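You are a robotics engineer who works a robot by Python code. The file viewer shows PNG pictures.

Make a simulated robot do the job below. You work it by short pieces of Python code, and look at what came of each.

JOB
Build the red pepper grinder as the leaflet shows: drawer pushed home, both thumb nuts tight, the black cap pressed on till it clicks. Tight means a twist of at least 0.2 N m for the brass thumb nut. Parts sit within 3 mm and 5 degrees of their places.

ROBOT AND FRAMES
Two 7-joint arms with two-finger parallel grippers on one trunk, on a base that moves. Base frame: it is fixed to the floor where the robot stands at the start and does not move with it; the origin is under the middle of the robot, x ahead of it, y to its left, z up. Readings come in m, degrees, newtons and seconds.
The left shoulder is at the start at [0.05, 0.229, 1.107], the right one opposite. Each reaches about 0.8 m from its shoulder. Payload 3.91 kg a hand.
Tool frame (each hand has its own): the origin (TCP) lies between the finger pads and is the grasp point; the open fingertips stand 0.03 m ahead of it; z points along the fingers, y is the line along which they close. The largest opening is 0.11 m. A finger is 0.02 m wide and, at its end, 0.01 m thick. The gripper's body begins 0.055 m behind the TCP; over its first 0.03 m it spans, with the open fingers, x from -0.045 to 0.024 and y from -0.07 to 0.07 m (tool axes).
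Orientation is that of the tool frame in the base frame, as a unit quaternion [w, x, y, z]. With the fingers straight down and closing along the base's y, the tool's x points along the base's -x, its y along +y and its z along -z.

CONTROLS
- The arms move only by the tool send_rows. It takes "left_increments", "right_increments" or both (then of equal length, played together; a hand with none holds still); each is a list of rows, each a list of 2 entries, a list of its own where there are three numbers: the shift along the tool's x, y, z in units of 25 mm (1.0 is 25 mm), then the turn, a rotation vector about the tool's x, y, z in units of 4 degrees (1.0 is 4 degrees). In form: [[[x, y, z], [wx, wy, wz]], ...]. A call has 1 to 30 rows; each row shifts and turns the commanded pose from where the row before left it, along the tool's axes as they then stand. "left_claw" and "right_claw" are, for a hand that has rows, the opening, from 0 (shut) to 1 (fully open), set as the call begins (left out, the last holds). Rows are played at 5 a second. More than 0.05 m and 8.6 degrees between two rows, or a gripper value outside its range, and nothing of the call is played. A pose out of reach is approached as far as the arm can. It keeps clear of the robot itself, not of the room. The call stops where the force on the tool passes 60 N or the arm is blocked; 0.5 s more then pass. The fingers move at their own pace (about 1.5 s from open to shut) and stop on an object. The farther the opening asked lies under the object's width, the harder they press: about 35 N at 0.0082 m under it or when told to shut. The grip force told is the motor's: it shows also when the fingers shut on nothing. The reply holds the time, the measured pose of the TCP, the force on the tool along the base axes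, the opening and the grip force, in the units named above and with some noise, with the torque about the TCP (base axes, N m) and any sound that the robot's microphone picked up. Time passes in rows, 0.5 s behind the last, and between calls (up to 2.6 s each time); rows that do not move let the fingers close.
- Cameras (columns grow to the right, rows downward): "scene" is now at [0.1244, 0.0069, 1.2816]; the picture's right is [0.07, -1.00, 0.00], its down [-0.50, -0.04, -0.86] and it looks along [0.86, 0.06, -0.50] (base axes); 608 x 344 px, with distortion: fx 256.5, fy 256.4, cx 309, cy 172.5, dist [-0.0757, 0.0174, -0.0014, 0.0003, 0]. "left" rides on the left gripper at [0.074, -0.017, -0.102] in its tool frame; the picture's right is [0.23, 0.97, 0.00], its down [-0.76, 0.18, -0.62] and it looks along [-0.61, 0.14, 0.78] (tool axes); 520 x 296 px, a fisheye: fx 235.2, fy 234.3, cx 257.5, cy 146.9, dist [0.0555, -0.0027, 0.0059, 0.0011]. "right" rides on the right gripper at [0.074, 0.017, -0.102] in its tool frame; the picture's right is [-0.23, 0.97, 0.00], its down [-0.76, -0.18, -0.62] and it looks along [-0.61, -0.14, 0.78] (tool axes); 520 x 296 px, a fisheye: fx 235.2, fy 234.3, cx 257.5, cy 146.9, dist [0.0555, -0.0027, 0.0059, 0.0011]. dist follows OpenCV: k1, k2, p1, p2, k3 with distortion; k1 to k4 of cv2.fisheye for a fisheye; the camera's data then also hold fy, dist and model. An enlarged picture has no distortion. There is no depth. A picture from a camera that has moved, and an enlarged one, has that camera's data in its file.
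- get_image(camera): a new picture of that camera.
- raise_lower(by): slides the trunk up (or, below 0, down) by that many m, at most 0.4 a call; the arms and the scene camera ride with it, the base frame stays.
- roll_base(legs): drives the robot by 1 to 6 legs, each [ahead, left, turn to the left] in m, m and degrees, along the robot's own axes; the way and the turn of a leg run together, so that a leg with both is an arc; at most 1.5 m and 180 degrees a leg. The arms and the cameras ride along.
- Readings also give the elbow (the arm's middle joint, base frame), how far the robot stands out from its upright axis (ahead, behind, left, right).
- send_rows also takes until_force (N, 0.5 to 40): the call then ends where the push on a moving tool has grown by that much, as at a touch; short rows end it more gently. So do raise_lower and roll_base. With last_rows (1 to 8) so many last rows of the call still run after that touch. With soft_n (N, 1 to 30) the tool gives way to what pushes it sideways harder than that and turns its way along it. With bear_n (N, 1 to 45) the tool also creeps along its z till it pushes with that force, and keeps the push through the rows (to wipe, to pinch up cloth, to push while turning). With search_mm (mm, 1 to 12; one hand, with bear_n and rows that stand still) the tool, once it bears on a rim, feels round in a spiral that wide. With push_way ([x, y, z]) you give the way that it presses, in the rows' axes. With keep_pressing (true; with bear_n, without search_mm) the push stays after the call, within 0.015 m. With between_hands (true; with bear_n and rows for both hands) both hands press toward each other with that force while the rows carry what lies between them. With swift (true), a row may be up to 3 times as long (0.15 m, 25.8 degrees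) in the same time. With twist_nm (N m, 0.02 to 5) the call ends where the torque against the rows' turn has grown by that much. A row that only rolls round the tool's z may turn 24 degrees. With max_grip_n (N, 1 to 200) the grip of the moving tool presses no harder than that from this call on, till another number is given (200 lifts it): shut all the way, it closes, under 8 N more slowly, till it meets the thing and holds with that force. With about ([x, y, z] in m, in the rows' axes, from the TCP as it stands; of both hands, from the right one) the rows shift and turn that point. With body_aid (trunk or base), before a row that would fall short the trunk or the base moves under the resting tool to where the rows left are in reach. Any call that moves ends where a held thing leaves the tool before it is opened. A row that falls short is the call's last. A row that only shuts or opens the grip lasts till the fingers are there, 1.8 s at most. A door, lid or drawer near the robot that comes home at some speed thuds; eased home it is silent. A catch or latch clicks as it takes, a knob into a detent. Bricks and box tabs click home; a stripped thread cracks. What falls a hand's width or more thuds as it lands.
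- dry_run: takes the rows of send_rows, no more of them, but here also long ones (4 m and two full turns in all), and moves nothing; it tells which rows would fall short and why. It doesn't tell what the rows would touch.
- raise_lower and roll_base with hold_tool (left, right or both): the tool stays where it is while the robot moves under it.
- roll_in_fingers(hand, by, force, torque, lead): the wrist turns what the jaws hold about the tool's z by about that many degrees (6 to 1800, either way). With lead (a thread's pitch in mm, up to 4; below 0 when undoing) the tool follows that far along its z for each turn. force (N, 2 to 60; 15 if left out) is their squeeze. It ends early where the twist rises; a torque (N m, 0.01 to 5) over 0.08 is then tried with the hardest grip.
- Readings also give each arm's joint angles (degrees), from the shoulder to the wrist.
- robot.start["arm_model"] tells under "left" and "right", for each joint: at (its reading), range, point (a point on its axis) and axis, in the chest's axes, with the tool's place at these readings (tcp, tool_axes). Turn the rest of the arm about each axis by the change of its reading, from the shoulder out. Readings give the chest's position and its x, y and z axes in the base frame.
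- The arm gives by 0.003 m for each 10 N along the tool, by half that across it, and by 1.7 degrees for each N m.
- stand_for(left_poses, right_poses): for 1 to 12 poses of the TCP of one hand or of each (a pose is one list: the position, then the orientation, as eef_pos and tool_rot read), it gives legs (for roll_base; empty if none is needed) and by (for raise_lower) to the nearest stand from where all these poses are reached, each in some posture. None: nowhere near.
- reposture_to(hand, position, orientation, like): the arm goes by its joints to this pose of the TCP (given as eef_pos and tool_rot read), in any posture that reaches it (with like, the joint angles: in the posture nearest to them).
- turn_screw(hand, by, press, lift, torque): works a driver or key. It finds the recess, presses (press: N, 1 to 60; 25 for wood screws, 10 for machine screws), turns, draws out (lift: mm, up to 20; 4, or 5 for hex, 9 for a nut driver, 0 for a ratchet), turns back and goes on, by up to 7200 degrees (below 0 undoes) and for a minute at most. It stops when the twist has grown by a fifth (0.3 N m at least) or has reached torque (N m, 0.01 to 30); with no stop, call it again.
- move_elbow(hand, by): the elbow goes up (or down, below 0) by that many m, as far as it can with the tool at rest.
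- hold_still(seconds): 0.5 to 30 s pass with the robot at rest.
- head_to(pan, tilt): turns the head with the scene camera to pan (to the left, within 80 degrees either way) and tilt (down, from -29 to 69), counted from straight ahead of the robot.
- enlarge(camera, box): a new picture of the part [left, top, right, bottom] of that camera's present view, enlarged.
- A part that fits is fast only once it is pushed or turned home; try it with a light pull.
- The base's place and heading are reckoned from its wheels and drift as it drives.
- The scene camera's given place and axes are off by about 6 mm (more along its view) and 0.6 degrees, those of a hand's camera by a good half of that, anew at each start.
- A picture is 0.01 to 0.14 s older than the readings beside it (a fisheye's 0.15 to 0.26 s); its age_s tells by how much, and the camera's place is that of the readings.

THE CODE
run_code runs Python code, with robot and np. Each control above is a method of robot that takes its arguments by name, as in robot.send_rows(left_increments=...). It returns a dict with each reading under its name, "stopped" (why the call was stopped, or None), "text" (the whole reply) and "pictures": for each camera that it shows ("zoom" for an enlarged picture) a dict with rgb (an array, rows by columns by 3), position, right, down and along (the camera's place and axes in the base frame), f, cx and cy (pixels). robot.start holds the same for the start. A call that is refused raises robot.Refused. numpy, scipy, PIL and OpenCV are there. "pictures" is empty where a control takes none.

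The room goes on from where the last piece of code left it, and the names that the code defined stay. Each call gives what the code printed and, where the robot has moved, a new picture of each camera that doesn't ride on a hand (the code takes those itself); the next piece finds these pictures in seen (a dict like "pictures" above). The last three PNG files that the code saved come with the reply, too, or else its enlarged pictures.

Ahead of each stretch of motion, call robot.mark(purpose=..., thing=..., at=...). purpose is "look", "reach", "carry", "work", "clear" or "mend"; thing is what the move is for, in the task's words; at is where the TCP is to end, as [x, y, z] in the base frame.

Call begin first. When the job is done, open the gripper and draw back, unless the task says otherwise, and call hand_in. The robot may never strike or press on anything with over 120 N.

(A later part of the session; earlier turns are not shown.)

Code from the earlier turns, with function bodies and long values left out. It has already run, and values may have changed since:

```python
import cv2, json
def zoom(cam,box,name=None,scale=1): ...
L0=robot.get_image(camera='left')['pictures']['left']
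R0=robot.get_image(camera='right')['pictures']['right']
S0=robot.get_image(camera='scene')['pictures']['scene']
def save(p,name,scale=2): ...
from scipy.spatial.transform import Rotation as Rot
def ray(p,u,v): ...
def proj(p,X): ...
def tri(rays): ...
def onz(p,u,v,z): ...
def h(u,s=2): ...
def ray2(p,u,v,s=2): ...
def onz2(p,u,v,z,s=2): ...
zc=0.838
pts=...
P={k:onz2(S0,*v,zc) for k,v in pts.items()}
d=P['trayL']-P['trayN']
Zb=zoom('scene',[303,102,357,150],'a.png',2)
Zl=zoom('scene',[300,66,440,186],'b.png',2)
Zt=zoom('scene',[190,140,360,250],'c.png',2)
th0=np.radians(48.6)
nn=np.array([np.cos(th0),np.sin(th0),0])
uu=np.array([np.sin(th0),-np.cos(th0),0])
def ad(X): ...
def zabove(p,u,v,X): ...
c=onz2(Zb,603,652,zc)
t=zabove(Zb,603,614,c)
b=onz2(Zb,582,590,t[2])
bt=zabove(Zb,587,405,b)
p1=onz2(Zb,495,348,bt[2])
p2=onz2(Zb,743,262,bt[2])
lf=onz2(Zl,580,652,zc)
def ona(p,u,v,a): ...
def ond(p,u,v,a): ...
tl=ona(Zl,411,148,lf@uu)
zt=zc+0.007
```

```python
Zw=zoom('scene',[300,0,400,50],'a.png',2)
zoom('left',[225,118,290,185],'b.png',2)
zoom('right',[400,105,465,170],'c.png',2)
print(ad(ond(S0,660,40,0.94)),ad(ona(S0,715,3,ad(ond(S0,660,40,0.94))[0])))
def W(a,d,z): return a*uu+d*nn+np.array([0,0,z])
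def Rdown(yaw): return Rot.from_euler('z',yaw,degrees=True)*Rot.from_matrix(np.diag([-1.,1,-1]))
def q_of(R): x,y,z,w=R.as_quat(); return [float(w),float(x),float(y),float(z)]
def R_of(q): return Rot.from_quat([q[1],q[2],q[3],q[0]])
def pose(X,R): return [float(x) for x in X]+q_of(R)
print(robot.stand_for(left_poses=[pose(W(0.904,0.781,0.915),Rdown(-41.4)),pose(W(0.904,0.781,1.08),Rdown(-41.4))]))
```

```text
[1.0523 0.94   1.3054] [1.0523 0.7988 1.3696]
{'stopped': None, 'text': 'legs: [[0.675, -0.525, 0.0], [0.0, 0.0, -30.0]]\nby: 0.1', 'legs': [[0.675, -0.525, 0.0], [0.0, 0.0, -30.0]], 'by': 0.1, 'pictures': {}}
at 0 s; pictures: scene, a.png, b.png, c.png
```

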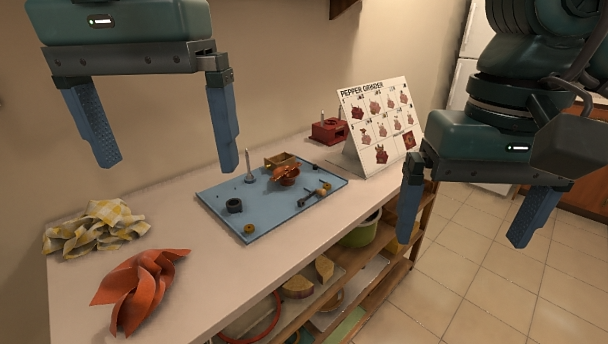

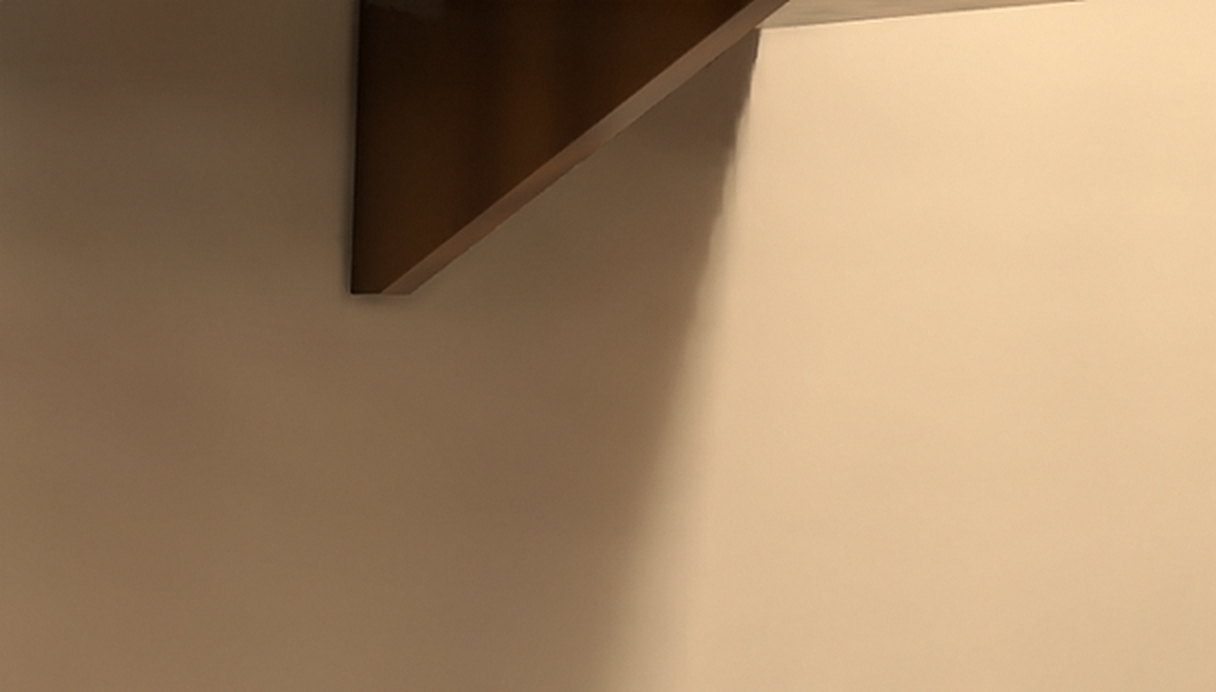

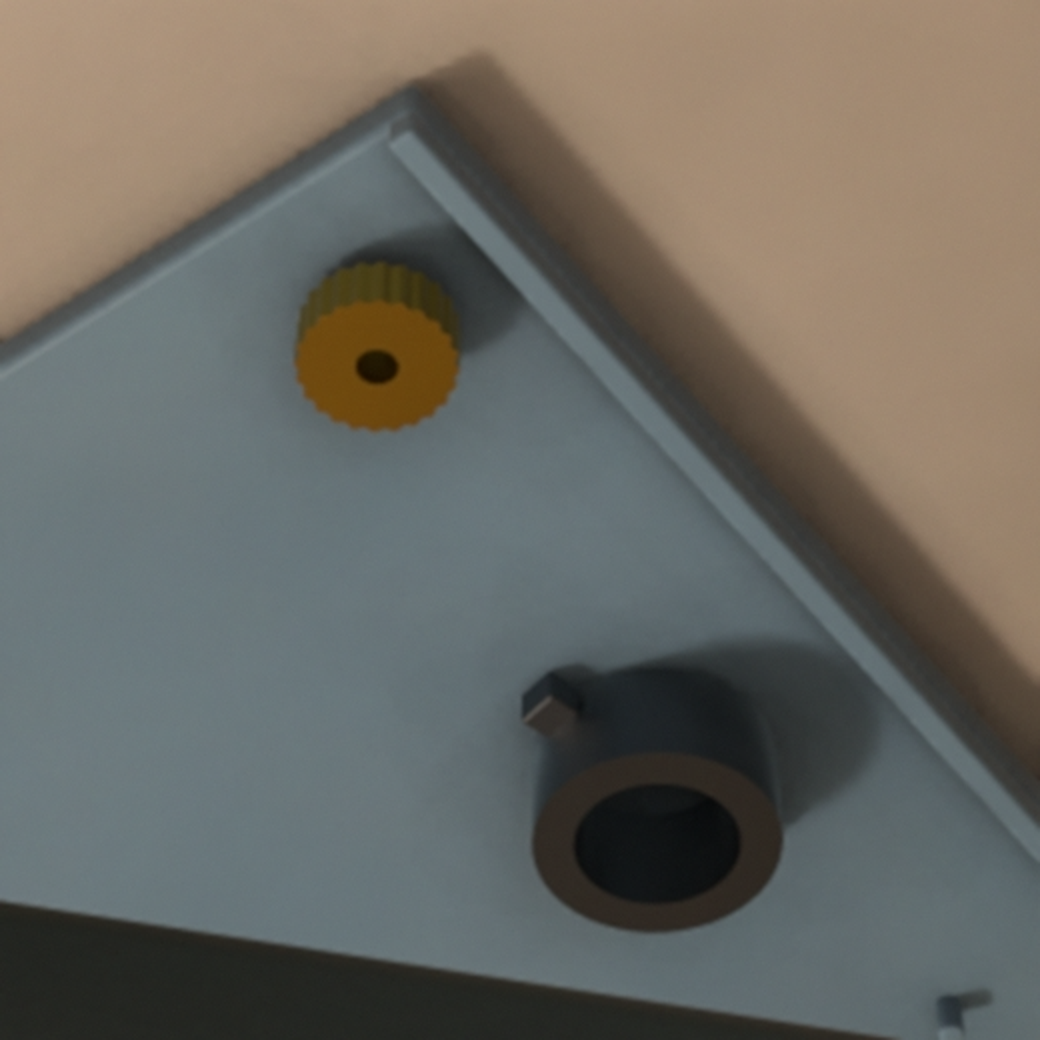

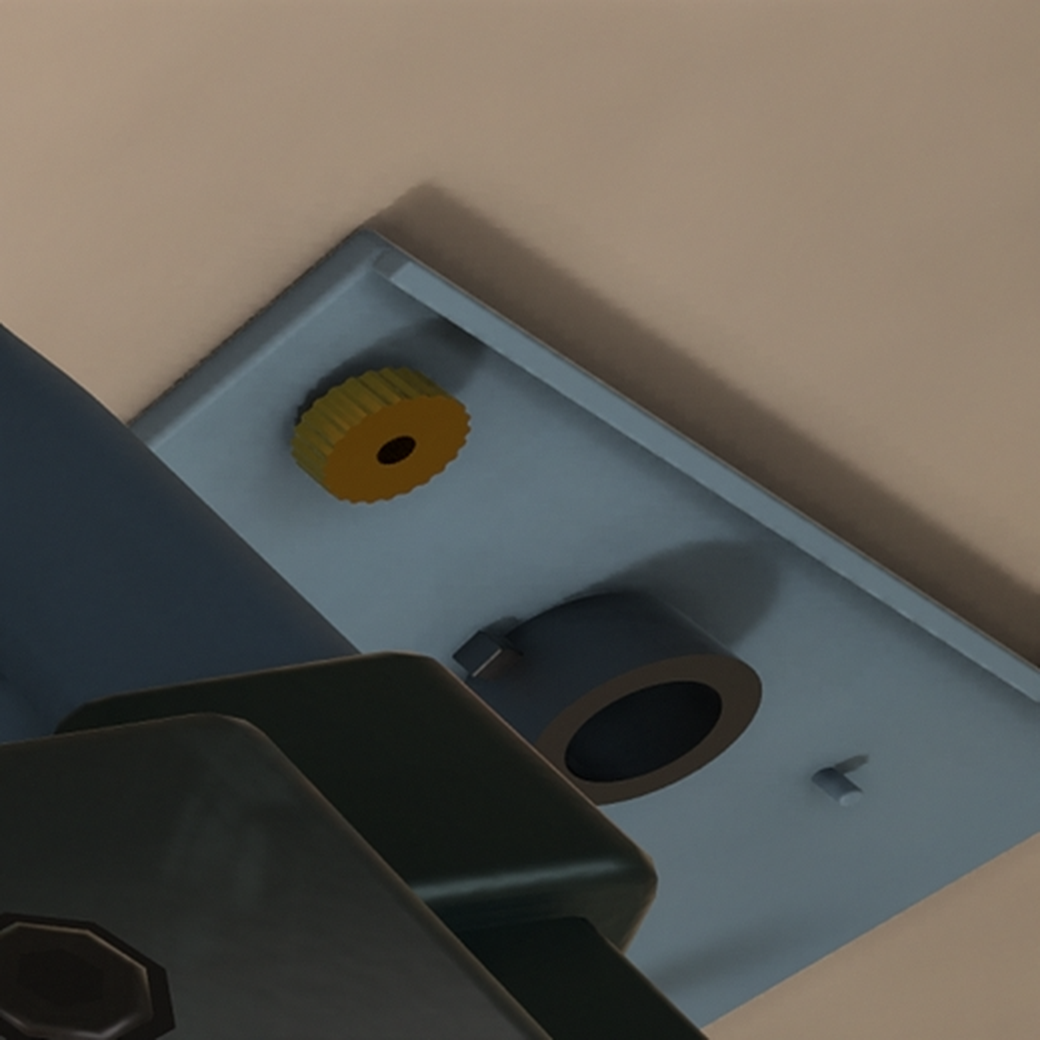

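```python
ZL0=zoom('left',[225,118,290,185]); ZR0=zoom('right',[400,105,465,170]); ZS0=zoom('scene',[215,170,275,245]); ZS0b=zoom('scene',[238,142,310,192]); ZS0c=zoom('scene',[290,160,350,212])
robot.mark(purpose='look',thing='wall shelf above the red body',at=robot.start['left_eef_pos'])
st=robot.head_to(pan=12,tilt=8)
S1=robot.get_image(camera='scene')['pictures']['scene']; save(S1,'a.png')
```

```text
at 1 s; pictures: scene, a.png
```

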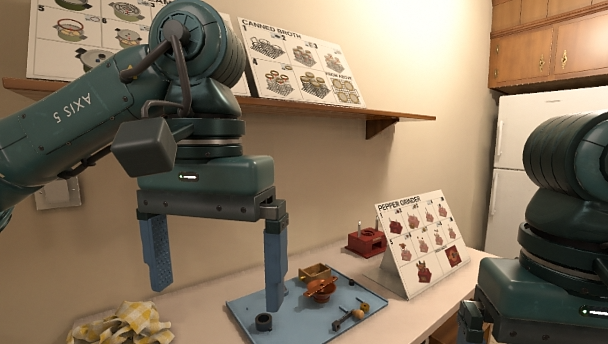

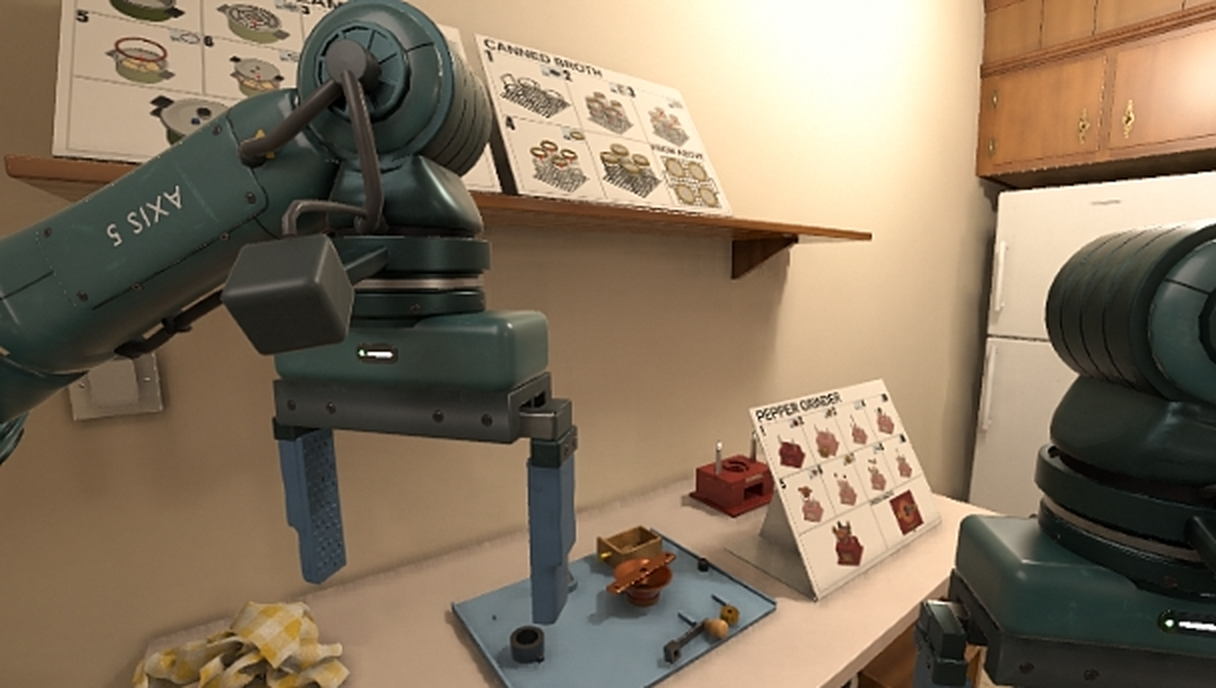

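```python
print(st['text'])
Zw=zoom('scene',[340,85,450,145],'a.png',2)
b=ond(S1,732,238,0.94);print(ad(b), ad(ond(S1,500,222,0.94)))
for uv in [(871,240),(6,176),(500,209)]: print(ad(onz2(S1,*uv,b[2])))
robot.mark(purpose='look',thing='gap between the base and the counter',at=robot.start['left_eef_pos'])
st=robot.head_to(pan=30,tilt=66)
S2=robot.get_image(camera='scene')['pictures']['scene']; save(S2,'b.png'); print(S2['position'])
```

```text
t: 1.3
left_eef_pos: [0.3157, 0.1563, 1.2014]
left_tool_rot: [0.0, -0.001, 1.0, 0.0]
left_contact_force: [0.3, 0.4, 0.3]
left_ft_torque: [0.04, 0.01, 0.04]
left_opening: 0.11
left_gripper_force: 0.0
left_joint angles: [124.2, 40.3, -74.2, 106.7, -50.4, 115.2, -100.4]
left_elbow: [0.2531, 0.4159, 1.2516]
right_eef_pos: [0.3263, -0.1327, 1.1188]
right_tool_rot: [0.0, 0.0, 1.0, 0.001]
right_contact_force: [0.7, 1.0, 0.4]
right_ft_torque: [0.01, -0.01, 0.05]
right_opening: 0.1099
right_gripper_force: 0.1
right_joint angles: [102.5, 36.8, -62.6, 116.6, -63.3, 115.2, -91.6]
right_elbow: [0.3021, -0.3993, 1.172]
trunk travel left (down, up): [-0.327, 0.176]
robot x, y, heading: [-0.001, -0.0031, 0.0]
stands out: [0.377, 0.295, 0.481, 0.469]
chest position: [-0.0001, -0.0003, 1.1081]
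chest axes: [[1.0, 0.0, 0.0], [0.0, 1.0, 0.0], [0.0, 0.0, 1.0]]
head pan, tilt: [12.0, 8.0]
[1.0462 0.94   1.4043] [0.4518 0.94   1.4076]
[1.3453 0.7474 1.4043]
[-0.0868  0.7372  1.4043]
[0.3668 0.7463 1.4043]
[0.083  0.031  1.2311]
at 3 s; pictures: scene, a.png, b.png
```

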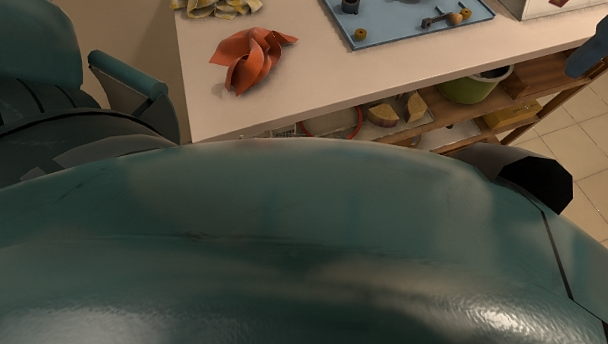

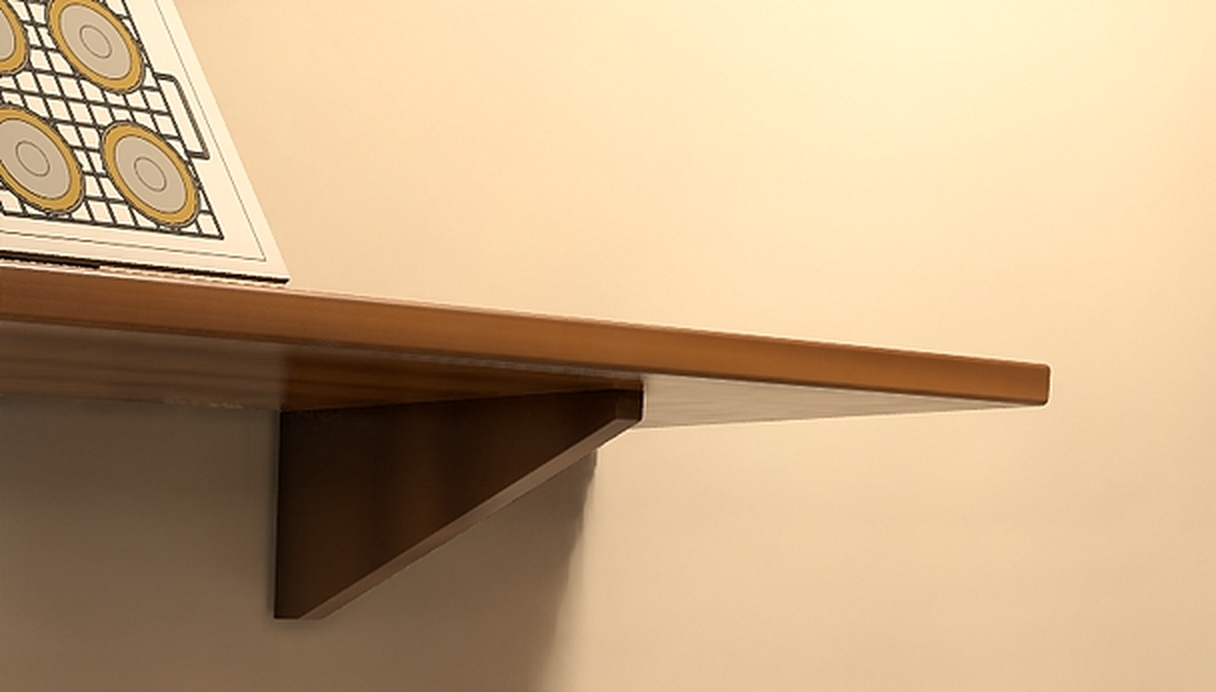

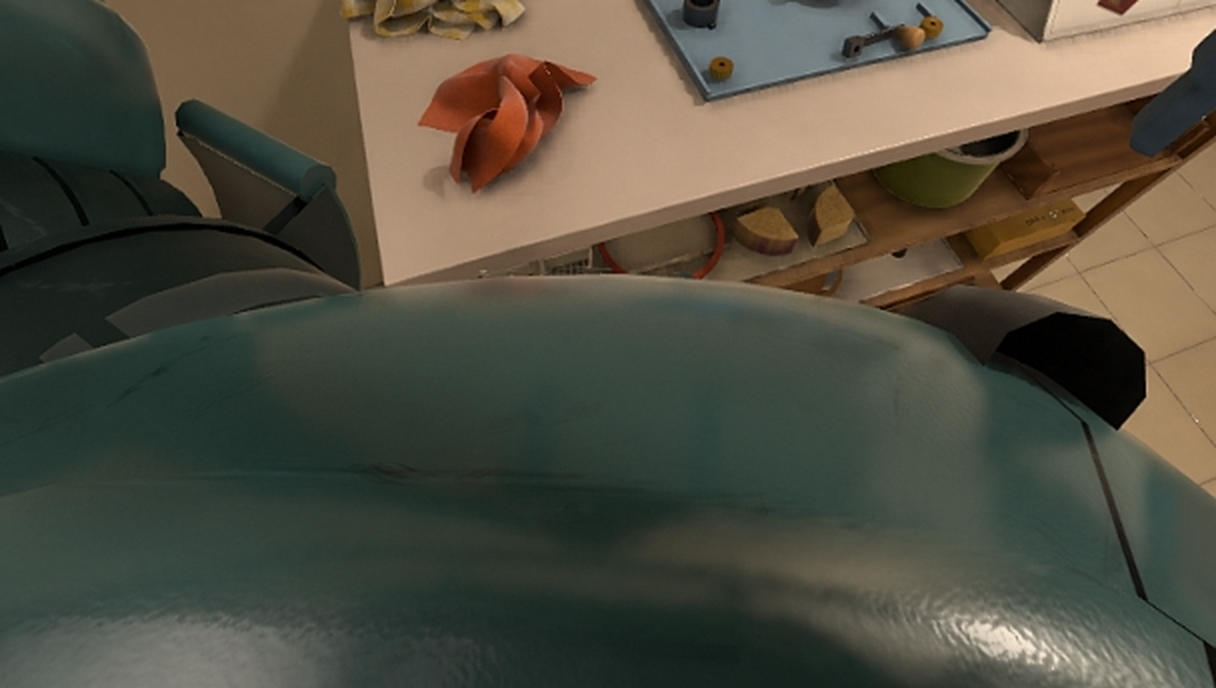

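```python
a=zoom('left',[130,0,330,40],'a.png',1.5)
b=zoom('right',[200,0,400,40],'b.png',1.5)
for p in (a,b):
    H,Wd=p['rgb'].shape[:2]
    print(p['rgb'].shape,[onz(p,u,0,0.2) for u in (0,Wd/2,Wd)])
for p in (L0,R0): print([onz(p,u,0,0.2) for u in (100,200,260,320,420)])
```

```text
(520, 520, 3) [array([ 0.1596, -0.3933,  0.2   ]), array([ 0.0728, -0.0234,  0.2   ]), array([-0.014,  0.346,  0.2  ])]
(520, 520, 3) [array([ 0.0169, -0.2519,  0.2   ]), array([0.098 , 0.0938, 0.2   ]), array([0.1793, 0.44  , 0.2   ])]
[array([ 0.3969, -0.5984,  0.2   ]), array([ 0.3537, -0.0964,  0.2   ]), array([0.3035, 0.1611, 0.2   ]), array([0.2316, 0.4142, 0.2   ]), array([0.0416, 0.8868, 0.2   ])]
[array([ 0.0771, -0.7829,  0.2   ]), array([ 0.2477, -0.3511,  0.2   ]), array([ 0.3123, -0.1174,  0.2   ]), array([0.3572, 0.1219, 0.2   ]), array([0.395 , 0.5931, 0.2   ])]
at 3 s; pictures: a.png, b.png
```

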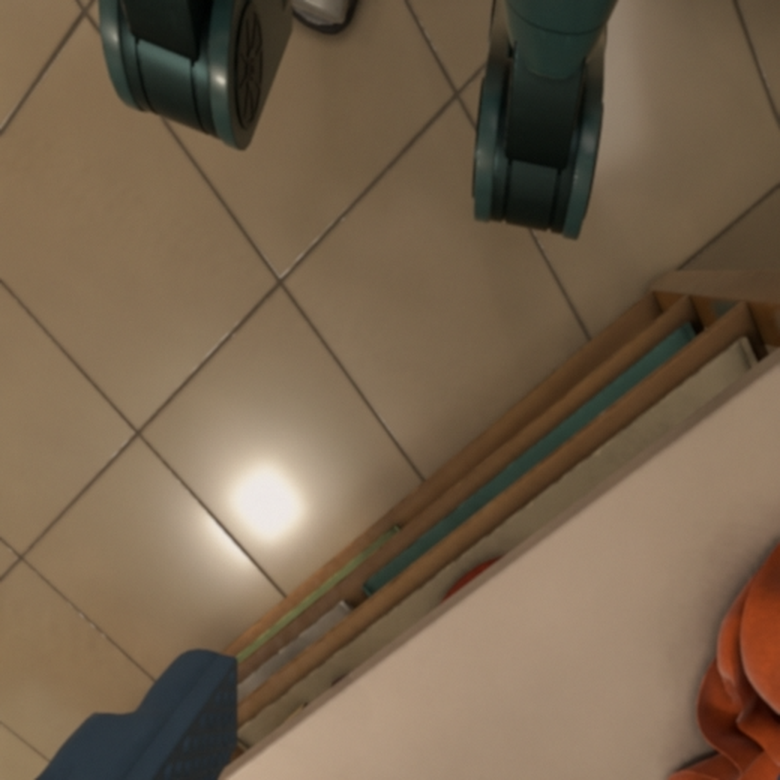

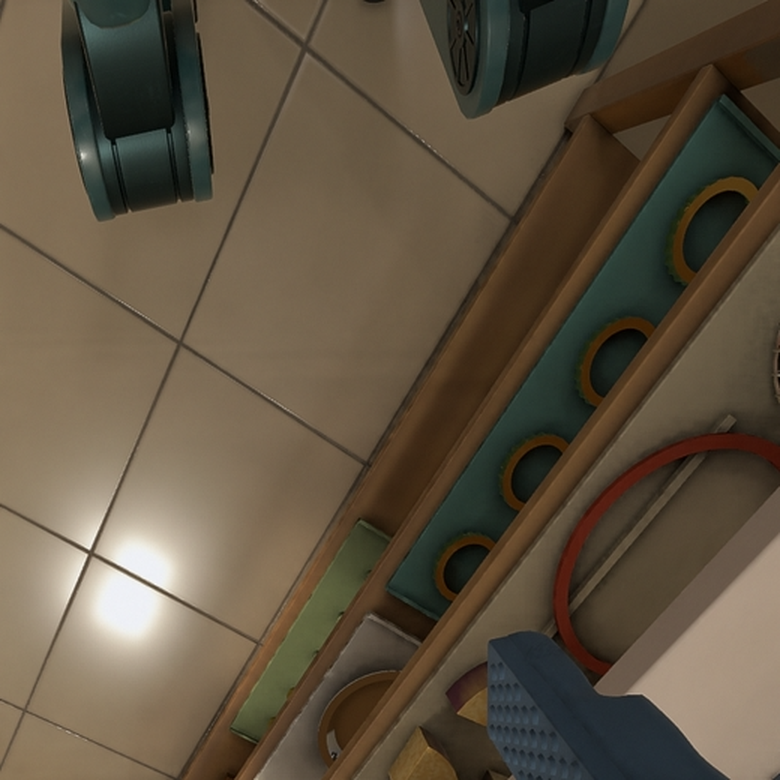

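```python
print(tri([ray2(a,578,238,1.5),ray2(b,605,65,1.5)]))
print(tri([ray2(a,478,218,1.5),ray2(b,472,117,1.5)]))
print(tri([ray2(a,245,149,1.5),ray2(b,210,198,1.5)]))
print(tri([ray2(a,650,285,1.5),ray2(b,565,125,1.5)]), ad(onz2(a,650,285,0,1.5)))
c=zoom('left',[250,0,510,10],'a.png',1.5)
AM=robot.start['arm_model']
def fk(hand,q):
    m=AM[hand];R=np.eye(3);t=np.zeros(3);pts=[]
    for i in range(7):
        p=np.array(m['point'][i]);ax=np.array(m['axis'][i]);ax=ax/np.linalg.norm(ax)
        pts.append(R@p+t)
        Ri=cv2.Rodrigues(ax*np.radians(q[i]-m['at'][i]))[0]
        t=t+R@(p-Ri@p);R=R@Ri
    return R@np.array(m['tcp'])+t,R@np.array(m['tool_axes']).T,np.array(pts)
from scipy.optimize import least_squares
def ik(hand,X,R,q0,stand,w=0.0002,elz=None):
    # stand=(x,y,heading,chest z)
    Rc=Rot.from_euler('z',stand[2],degrees=True).as_matrix();c=np.array([stand[0],stand[1],stand[3]])
    Xc=Rc.T@(X-c);Rt=Rc.T@R.as_matrix();rg=np.array(AM[hand]['range']);q0=np.clip(q0,rg[:,0]+.01,rg[:,1]-.01)
    def f(q):
        x,r,pts=fk(hand,q)
        return np.r_[(x-Xc)*10,Rot.from_matrix(r@Rt.T).as_rotvec()*3,w*(q-q0),0 if elz is None else 0.5*(pts[3][2]+c[2]-elz)]
    s=least_squares(f,q0,bounds=(rg[:,0],rg[:,1]));x,r,pts=fk(hand,s.x)
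    return s.x,np.linalg.norm(x-Xc),pts@Rc.T+c
qL=np.array(st['left_joint angles']);qR=np.array(st['right_joint angles'])
for (a_,d_,hd,cz) in [(0.6,0.08,0,1.25),(0.7,0.08,0,1.25),(0.8,0.08,0,1.25),(0.7,0.08,-20,1.25),(0.6,0.11,-41,1.25),(0.5,0.11,-41,1.25)]:
    s=W(a_,d_,0);q,e,pts=ik('left',W(0.904,0.781,0.915),Rdown(-41.4),qL,(s[0],s[1],hd,cz));print(a_,d_,hd,q.round(),round(e,4),ad(pts[1]),ad(pts[3]))
for (a_,d_,hd,cz) in [(0.5,0.1,48.6,1.25),(0.6,0.1,48.6,1.25),(0.6,0.08,70,1.25),(0.7,0.08,70,1.25),(0.7,0.08,90,1.25)]:
    s=W(a_,d_,0);q,e,pts=ik('right',W(0.904,0.781,0.915),Rdown(138.6),qR,(s[0],s[1],hd,cz));print(a_,d_,hd,q.round(),round(e,4),ad(pts[1]),ad(pts[3]))
```

```text
(array([0.2064, 0.1893, 0.4507]), [4.68, 4.68])
(array([0.2117, 0.1015, 0.4334]), [5.83, 5.83])
(array([ 0.2117, -0.0999,  0.4243]), [7.33, 7.33])
(array([0.2156, 0.3261, 0.0019]), [3.51, 3.51]) [-0.0517  0.3899  0.    ]
0.6 0.08 0 [  91.   29. -126.   63.  -90.   52. -172.] 0.0837 [0.4861 0.2848 1.25  ] [0.6049 0.5718 1.2441]
0.7 0.08 0 [  98.   39. -137.   76.  -90.   47. -172.] 0.0673 [0.5861 0.2848 1.25  ] [0.6517 0.5877 1.2722]
0.8 0.08 0 [ 105.   49. -147.   87.  -95.   43. -172.] 0.0604 [0.6861 0.2848 1.25  ] [0.6918 0.5929 1.2896]
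0.7 0.08 -20 [ 109.   69. -147.   87.  -96.   49. -172.] 0.0541 [0.663  0.3115 1.25  ] [0.6715 0.6211 1.2738]
0.6 0.11 -41 [ -15.  101.  -28.   89.  -90.   45. -172.] 0.0451 [0.6484 0.3393 1.25  ] [0.6764 0.6457 1.2937]
0.5 0.11 -41 [ 105.   77. -139.   75.  -90.   54. -172.] 0.0537 [0.5484 0.3393 1.25  ] [0.6304 0.639  1.2565]
0.5 0.1 48.6 [  92.   38. -147.   73. -139.   15. -172.] 0.1011 [0.729 0.15  1.25 ] [0.9108 0.4018 1.2427]
0.6 0.1 48.6 [  97.   28. -147.   81. -124.   26. -172.] 0.1011 [0.829 0.15  1.25 ] [0.9656 0.4284 1.2688]
0.6 0.08 70 [  96.   56. -147.   85. -130.   29. -172.] 0.0972 [0.795  0.2101 1.25  ] [0.9628 0.4715 1.2527]
0.7 0.08 70 [ 101.   46. -147.   89. -118.   35. -172.] 0.0879 [0.895  0.2101 1.25  ] [1.0142 0.4959 1.2742]
0.7 0.08 90 [  99.   75. -147.   94. -127.   40. -172.] 0.0967 [0.8387 0.2689 1.25  ] [1.0013 0.5336 1.2478]
at 3 s; pictures: a.png
```

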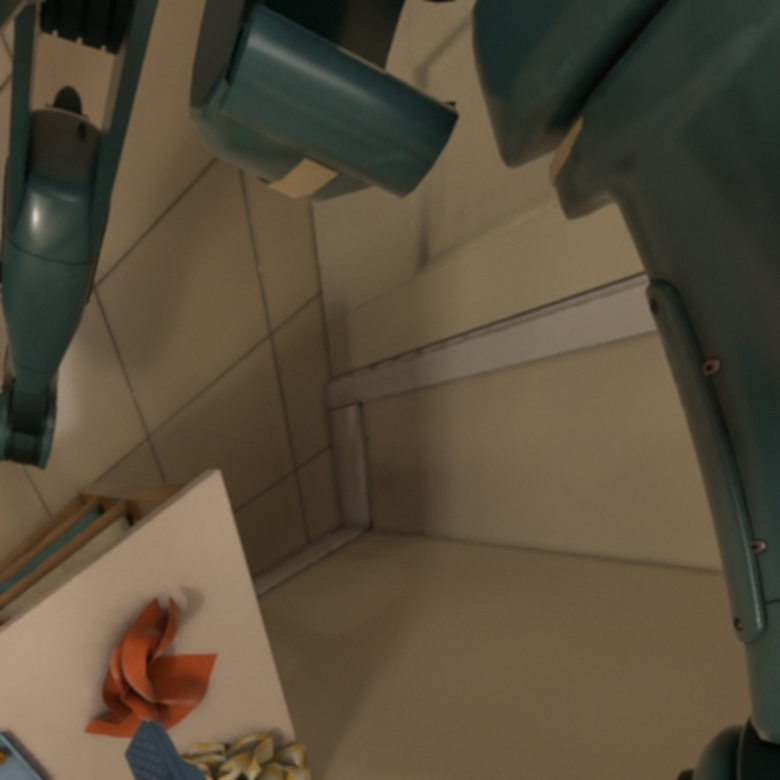

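```python
print(ad(onz2(c,345,528,0,1.5)),ad(onz2(c,328,400,0,1.5)))
robot.mark(purpose='reach',thing='red body',at=W(0.904,0.781,0.917).tolist())
st=robot.raise_lower(by=0.165)
st=robot.head_to(pan=-15,tilt=40)
print(st['text'])
a=zoom('left',[160,0,400,4],'a.png',1.5)
b=zoom('right',[120,0,360,4],'b.png',1.5)
```

```text
[-0.6659  0.9347  0.    ] [-0.66    0.5953  0.    ]
t: 7.0
left_eef_pos: [0.3155, 0.1556, 1.3659]
left_tool_rot: [0.0, -0.001, 1.0, 0.0]
left_contact_force: [-0.5, 0.0, -0.2]
left_ft_torque: [-0.03, 0.03, -0.02]
left_opening: 0.11
left_gripper_force: 0.0
left_joint angles: [124.1, 40.3, -74.1, 106.7, -50.5, 115.3, -100.3]
left_elbow: [0.2511, 0.4151, 1.4146]
right_eef_pos: [0.3261, -0.1342, 1.2824]
right_tool_rot: [0.0, 0.0, 1.0, 0.001]
right_contact_force: [0.0, -0.4, -1.2]
right_ft_torque: [-0.01, 0.02, -0.01]
right_opening: 0.1099
right_gripper_force: 0.3
right_joint angles: [102.4, 36.8, -62.5, 116.6, -63.3, 115.2, -91.6]
right_elbow: [0.2999, -0.399, 1.3366]
trunk travel left (down, up): [-0.492, 0.011]
robot x, y, heading: [-0.001, -0.0031, 0.0]
stands out: [0.377, 0.295, 0.481, 0.469]
chest position: [0.0, 0.0002, 1.272]
chest axes: [[1.0, 0.0, 0.0], [0.0, 1.0, 0.0], [0.0, 0.0, 1.0]]
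head pan, tilt: [-15.0, 40.1]
at 7 s; pictures: scene, a.png, b.png
```

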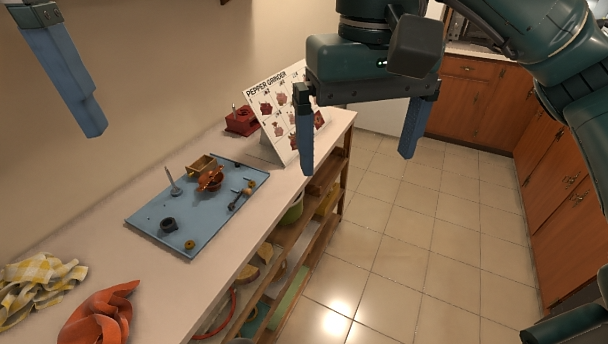

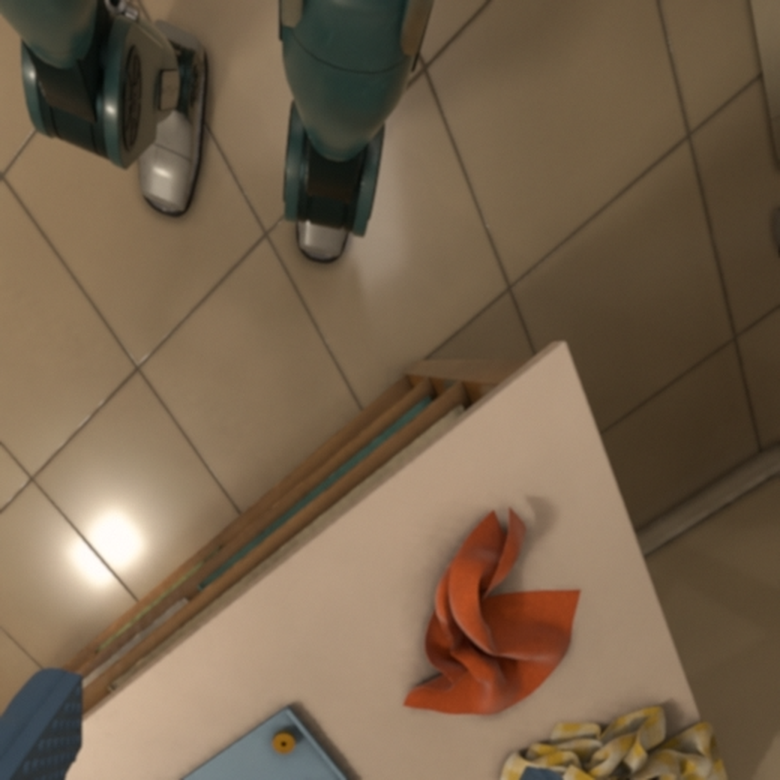

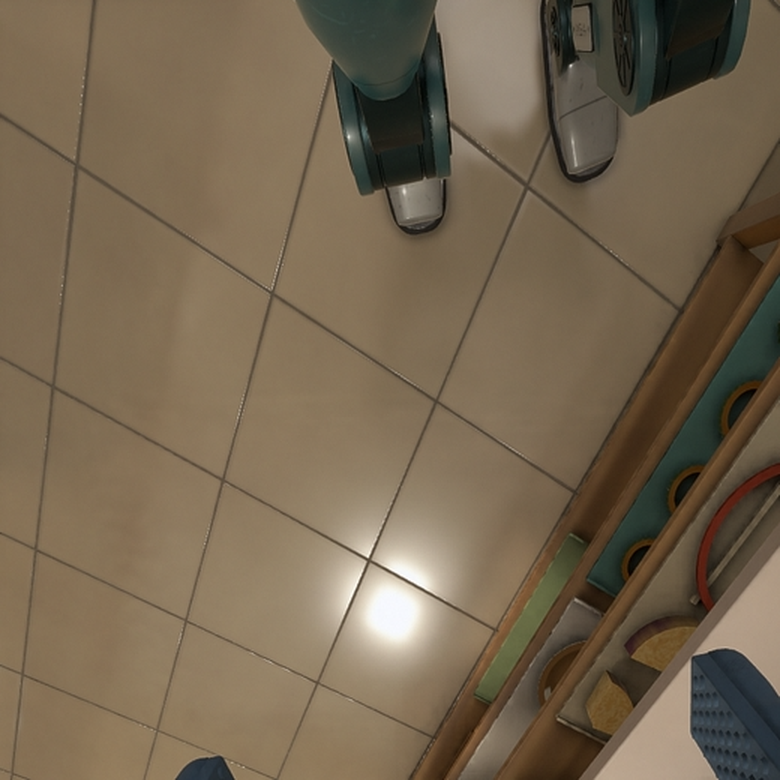

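```python
print(tri([ray2(a,364,236,1.5),ray2(b,738,68,1.5)]))
print(tri([ray2(a,124,168,1.5),ray2(b,448,177,1.5)]))
print(tri([ray2(a,168,216,1.5),ray2(b,418,234,1.5)]))
S3=robot.get_image(camera='scene')['pictures']['scene']
Zb3=zoom('scene',[215,95,270,145],'a.png',2)
Zt3=zoom('scene',[120,145,275,265],'b.png',2)
def Rc(c): return Rdown(c-180)   # c: azimuth of the side on which the hand camera stands
for (a_,d_,hd,cz) in [(0.68,0.10,70,1.27),(0.68,0.11,80,1.27),(0.72,0.11,85,1.27),(0.62,0.11,80,1.27)]:
    s=W(a_,d_,0)
    for z in (1.06,0.915):
        q,e,pts=ik('right',W(0.904,0.781,z),Rc(138.6),qR,(s[0],s[1],hd,cz));print(a_,d_,hd,z,q.round(),round(e,4),ad(pts[1]),ad(pts[3]))
print(robot.dry_run(right_increments=[[[-4,0,4],[0,0,10]]])['text'])
```

```text
(array([0.1228, 0.177 , 0.5148]), [6.75, 6.75])
(array([ 0.1265, -0.0913,  0.4852]), [9.05, 9.05])
(array([ 0.102 , -0.1402, -0.0538]), [14.12, 14.12])
0.68 0.1 70 1.06 [ 83.  53. -81.  58. -95.  91. -63.] 0.0 [0.875  0.2301 1.27  ] [1.0205 0.5038 1.249 ]
0.68 0.1 70 0.915 [ 69.  46. -84.  47. -94.  74. -68.] 0.0 [0.875  0.2301 1.27  ] [0.9923 0.5068 1.1913]
0.68 0.11 80 1.06 [ 80.  73. -80.  74. -93.  89. -59.] 0.0 [0.8494 0.272  1.27  ] [1.0431 0.5144 1.2547]
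0.68 0.11 80 0.915 [ 65.  67. -85.  64. -91.  69. -62.] 0.0 [0.8494 0.272  1.27  ] [1.02   0.5251 1.212 ]
0.72 0.11 85 1.06 [ 80.  78. -81.  79. -92.  88. -53.] 0.0 [0.8746 0.2861 1.27  ] [1.0679 0.5291 1.2585]
0.72 0.11 85 0.915 [ 64.  72. -87.  70. -90.  67. -55.] 0.0 [0.8746 0.2861 1.27  ] [1.0444 0.5416 1.2208]
0.62 0.11 80 1.06 [ 80.  78. -81.  70. -92.  88. -67.] 0.0 [0.7894 0.272  1.27  ] [1.0031 0.4972 1.2588]
0.62 0.11 80 0.915 [ 64.  71. -86.  60. -87.  67. -70.] 0.0 [0.7894 0.272  1.27  ] [0.9787 0.5129 1.2188]
every row is in reach
at 7 s; pictures: scene, a.png, b.png
```

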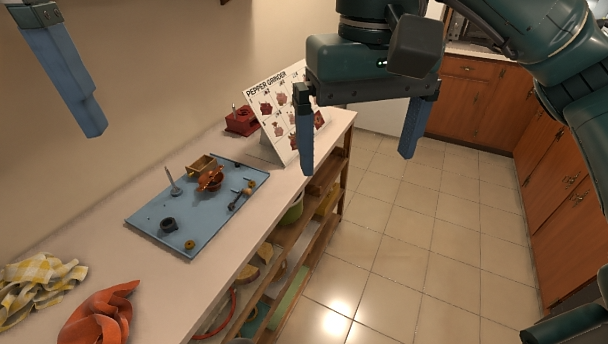

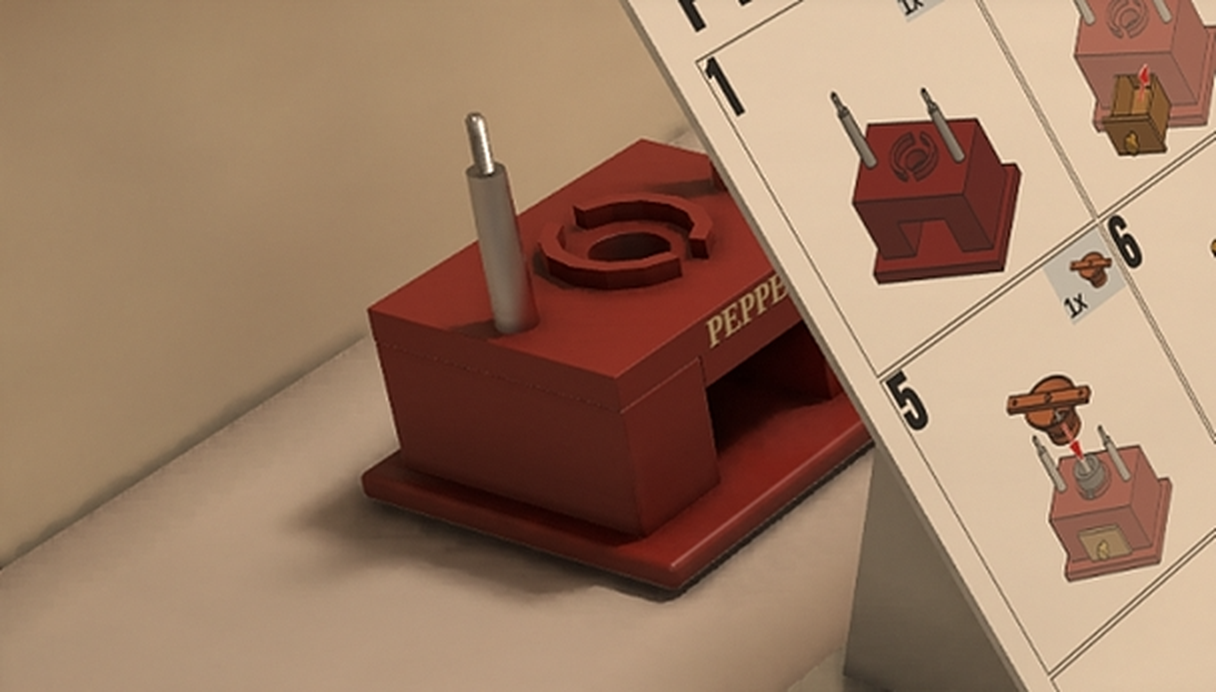

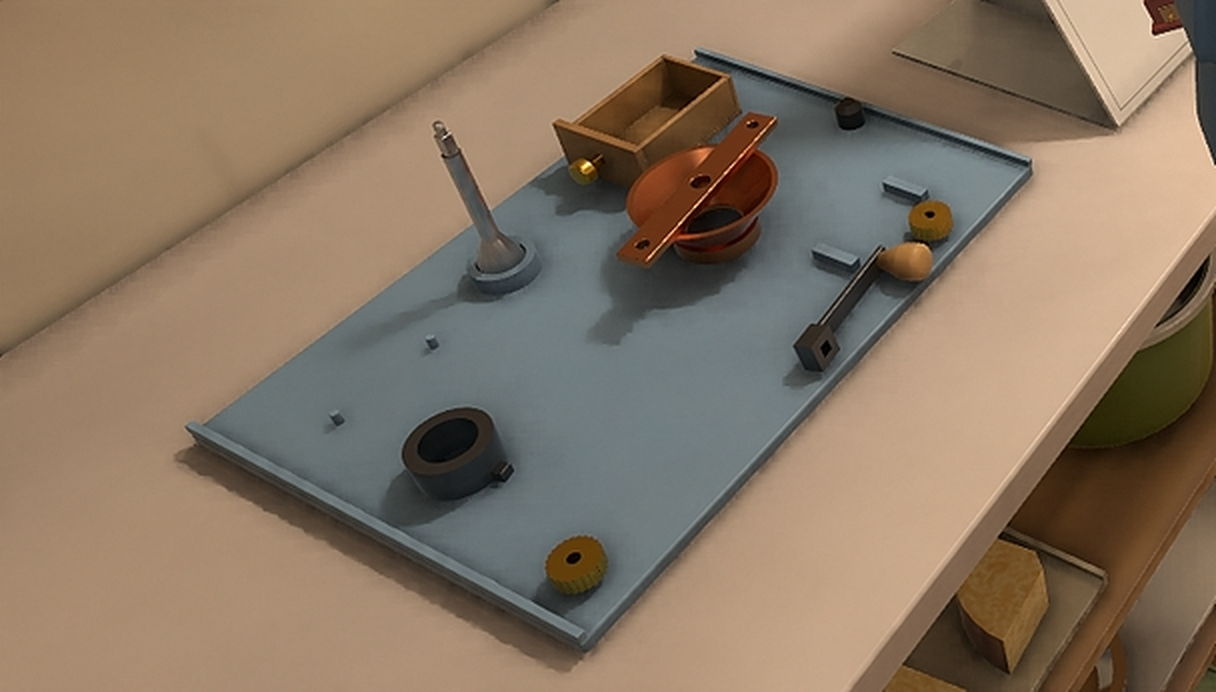

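```python
for u1,u3 in [((587,405),(615,379)),((345,321),(368,309)),((654,219),(642,139)),((501,113),(475,113))]:
    X,e=tri([ray2(Zb,*u1),ray2(Zb3,*u3)]);print(ad(X),e)
for u1,u3 in [((453,542),(573,558)),((935,281),(930,214)),((443,657),(587,653)),((434,55),(437,121))]:
    X,e=tri([ray2(Zt,*u1),ray2(Zt3,*u3)]);print(ad(X),e)
def arc_leg(cur,X,hd):
    t=np.radians(hd-cur[2]);dx=np.array(X[:2])-cur[:2]
    an=-(np.radians(cur[2])+t/2);k=1 if abs(t)<1e-6 else (t/2)/np.sin(t/2)
    v=k*np.array([[np.cos(an),-np.sin(an)],[np.sin(an),np.cos(an)]])@dx
    return [float(v[0]),float(v[1]),float(np.degrees(t))]
leg=arc_leg(np.array(st['robot x, y, heading']),W(0.68,0.09,0),80);print(leg,W(0.68,0.09,0))
st=robot.roll_base(legs=[leg]);print(st['text'])
st=robot.head_to(pan=-30,tilt=40)
S4=robot.get_image(camera='scene')['pictures']['scene'];save(S4,'a.png')
```

```text
[0.8237 0.7239 0.9116] [0.48, 0.48]
[0.8284 0.8245 0.9094] [0.43, 0.43]
[0.9639 0.8206 0.9105] [0.34, 0.34]
[0.8414 0.7755 0.9797] [0.56, 0.56]
[0.3025 0.5052 0.8715] [0.1, 0.1]
[0.5732 0.504  0.8653] [0.88, 0.88]
[0.2763 0.4764 0.852 ] [0.43, 0.43]
[0.4352 0.7059 0.9631] [0.54, 0.54]
[0.21008520866844943, -0.7137461260100022, 80.0] [ 0.5696 -0.3822  0.    ]
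t: 17.8
left_eef_pos: [0.4845, -0.0421, 1.3659]
left_tool_rot: [0.001, -0.629, 0.777, 0.0]
left_contact_force: [0.8, 0.0, 0.1]
left_ft_torque: [-0.04, 0.02, -0.04]
left_opening: 0.11
left_gripper_force: 0.1
left_joint angles: [124.1, 40.3, -74.1, 106.7, -50.5, 115.3, -100.3]
left_elbow: [0.2155, -0.0476, 1.4148]
right_eef_pos: [0.7682, -0.0942, 1.2833]
right_tool_rot: [-0.001, -0.627, 0.779, 0.0]
right_contact_force: [0.2, 0.6, 0.5]
right_ft_torque: [0.0, 0.03, 0.01]
right_opening: 0.1099
right_gripper_force: 0.1
right_joint angles: [102.4, 36.8, -62.5, 116.6, -63.3, 115.2, -91.6]
right_elbow: [1.0236, -0.1735, 1.3374]
trunk travel left (down, up): [-0.492, 0.011]
robot x, y, heading: [0.5677, -0.3842, 77.6]
stands out: [0.377, 0.295, 0.481, 0.469]
chest position: [0.5695, -0.3839, 1.272]
chest axes: [[0.2118, 0.9773, 0.0], [-0.9773, 0.2118, 0.0], [0.0, 0.0, 1.0]]
head pan, tilt: [-15.1, 40.0]
stops so far: 1
stopped in leg 1: the robot was blocked (the scanner: something stands in the base's way); the commanded pose is now the measured one
at 19 s; pictures: scene, a.png
```

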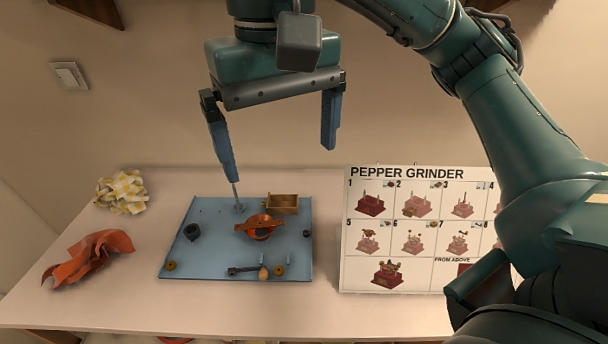

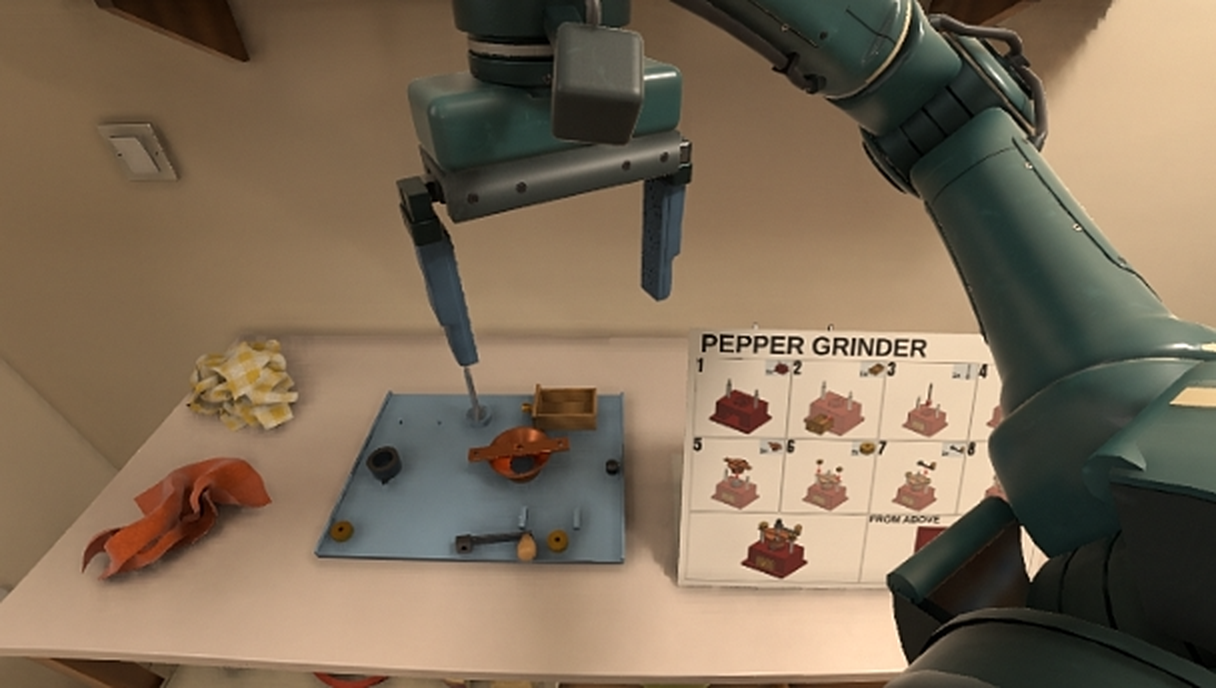

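```python
Z4=zoom('scene',[335,150,445,200],'a.png',2)
Z4t=zoom('scene',[150,185,325,290],'b.png',2)
Z4l=zoom('scene',[338,175,500,295],'c.png',2)
zc=0.845
for k,uv in dict(trayN=(314,557),trayR=(625,564),trayL=(387,396),e1=(100,648),e2=(500,665),e3=(880,673),leaf=(678,585),cl1=(105,580),cl2=(180,548),cl3=(270,505)).items(): print(k,ad(onz2(S4,*uv,zc)))
print(ad(onz2(Zt3,587,653,zc)),ad(onz2(Zt3,1032,176,zc)),ad(onz2(Zt3,1117,128,zc)),ad(onz2(Zt3,1000,480,zc)))
```

```text
trayN [0.3006 0.5033 0.845 ]
trayR [0.6804 0.4957 0.845 ]
trayL [0.3037 0.7789 0.845 ]
e1 [0.1044 0.3931 0.845 ]
e2 [0.5478 0.3852 0.845 ]
e3 [0.9417 0.3675 0.845 ]
leaf [0.741  0.4689 0.845 ]
cl1 [0.0527 0.4681 0.845 ]
cl2 [0.121  0.5112 0.845 ]
cl3 [0.2086 0.5754 0.845 ]
[0.2781 0.4818 0.845 ] [0.6486 0.4823 0.845 ] [0.7147 0.4585 0.845 ] [0.4421 0.3674 0.845 ]
at 19 s; pictures: a.png, b.png, c.png
```

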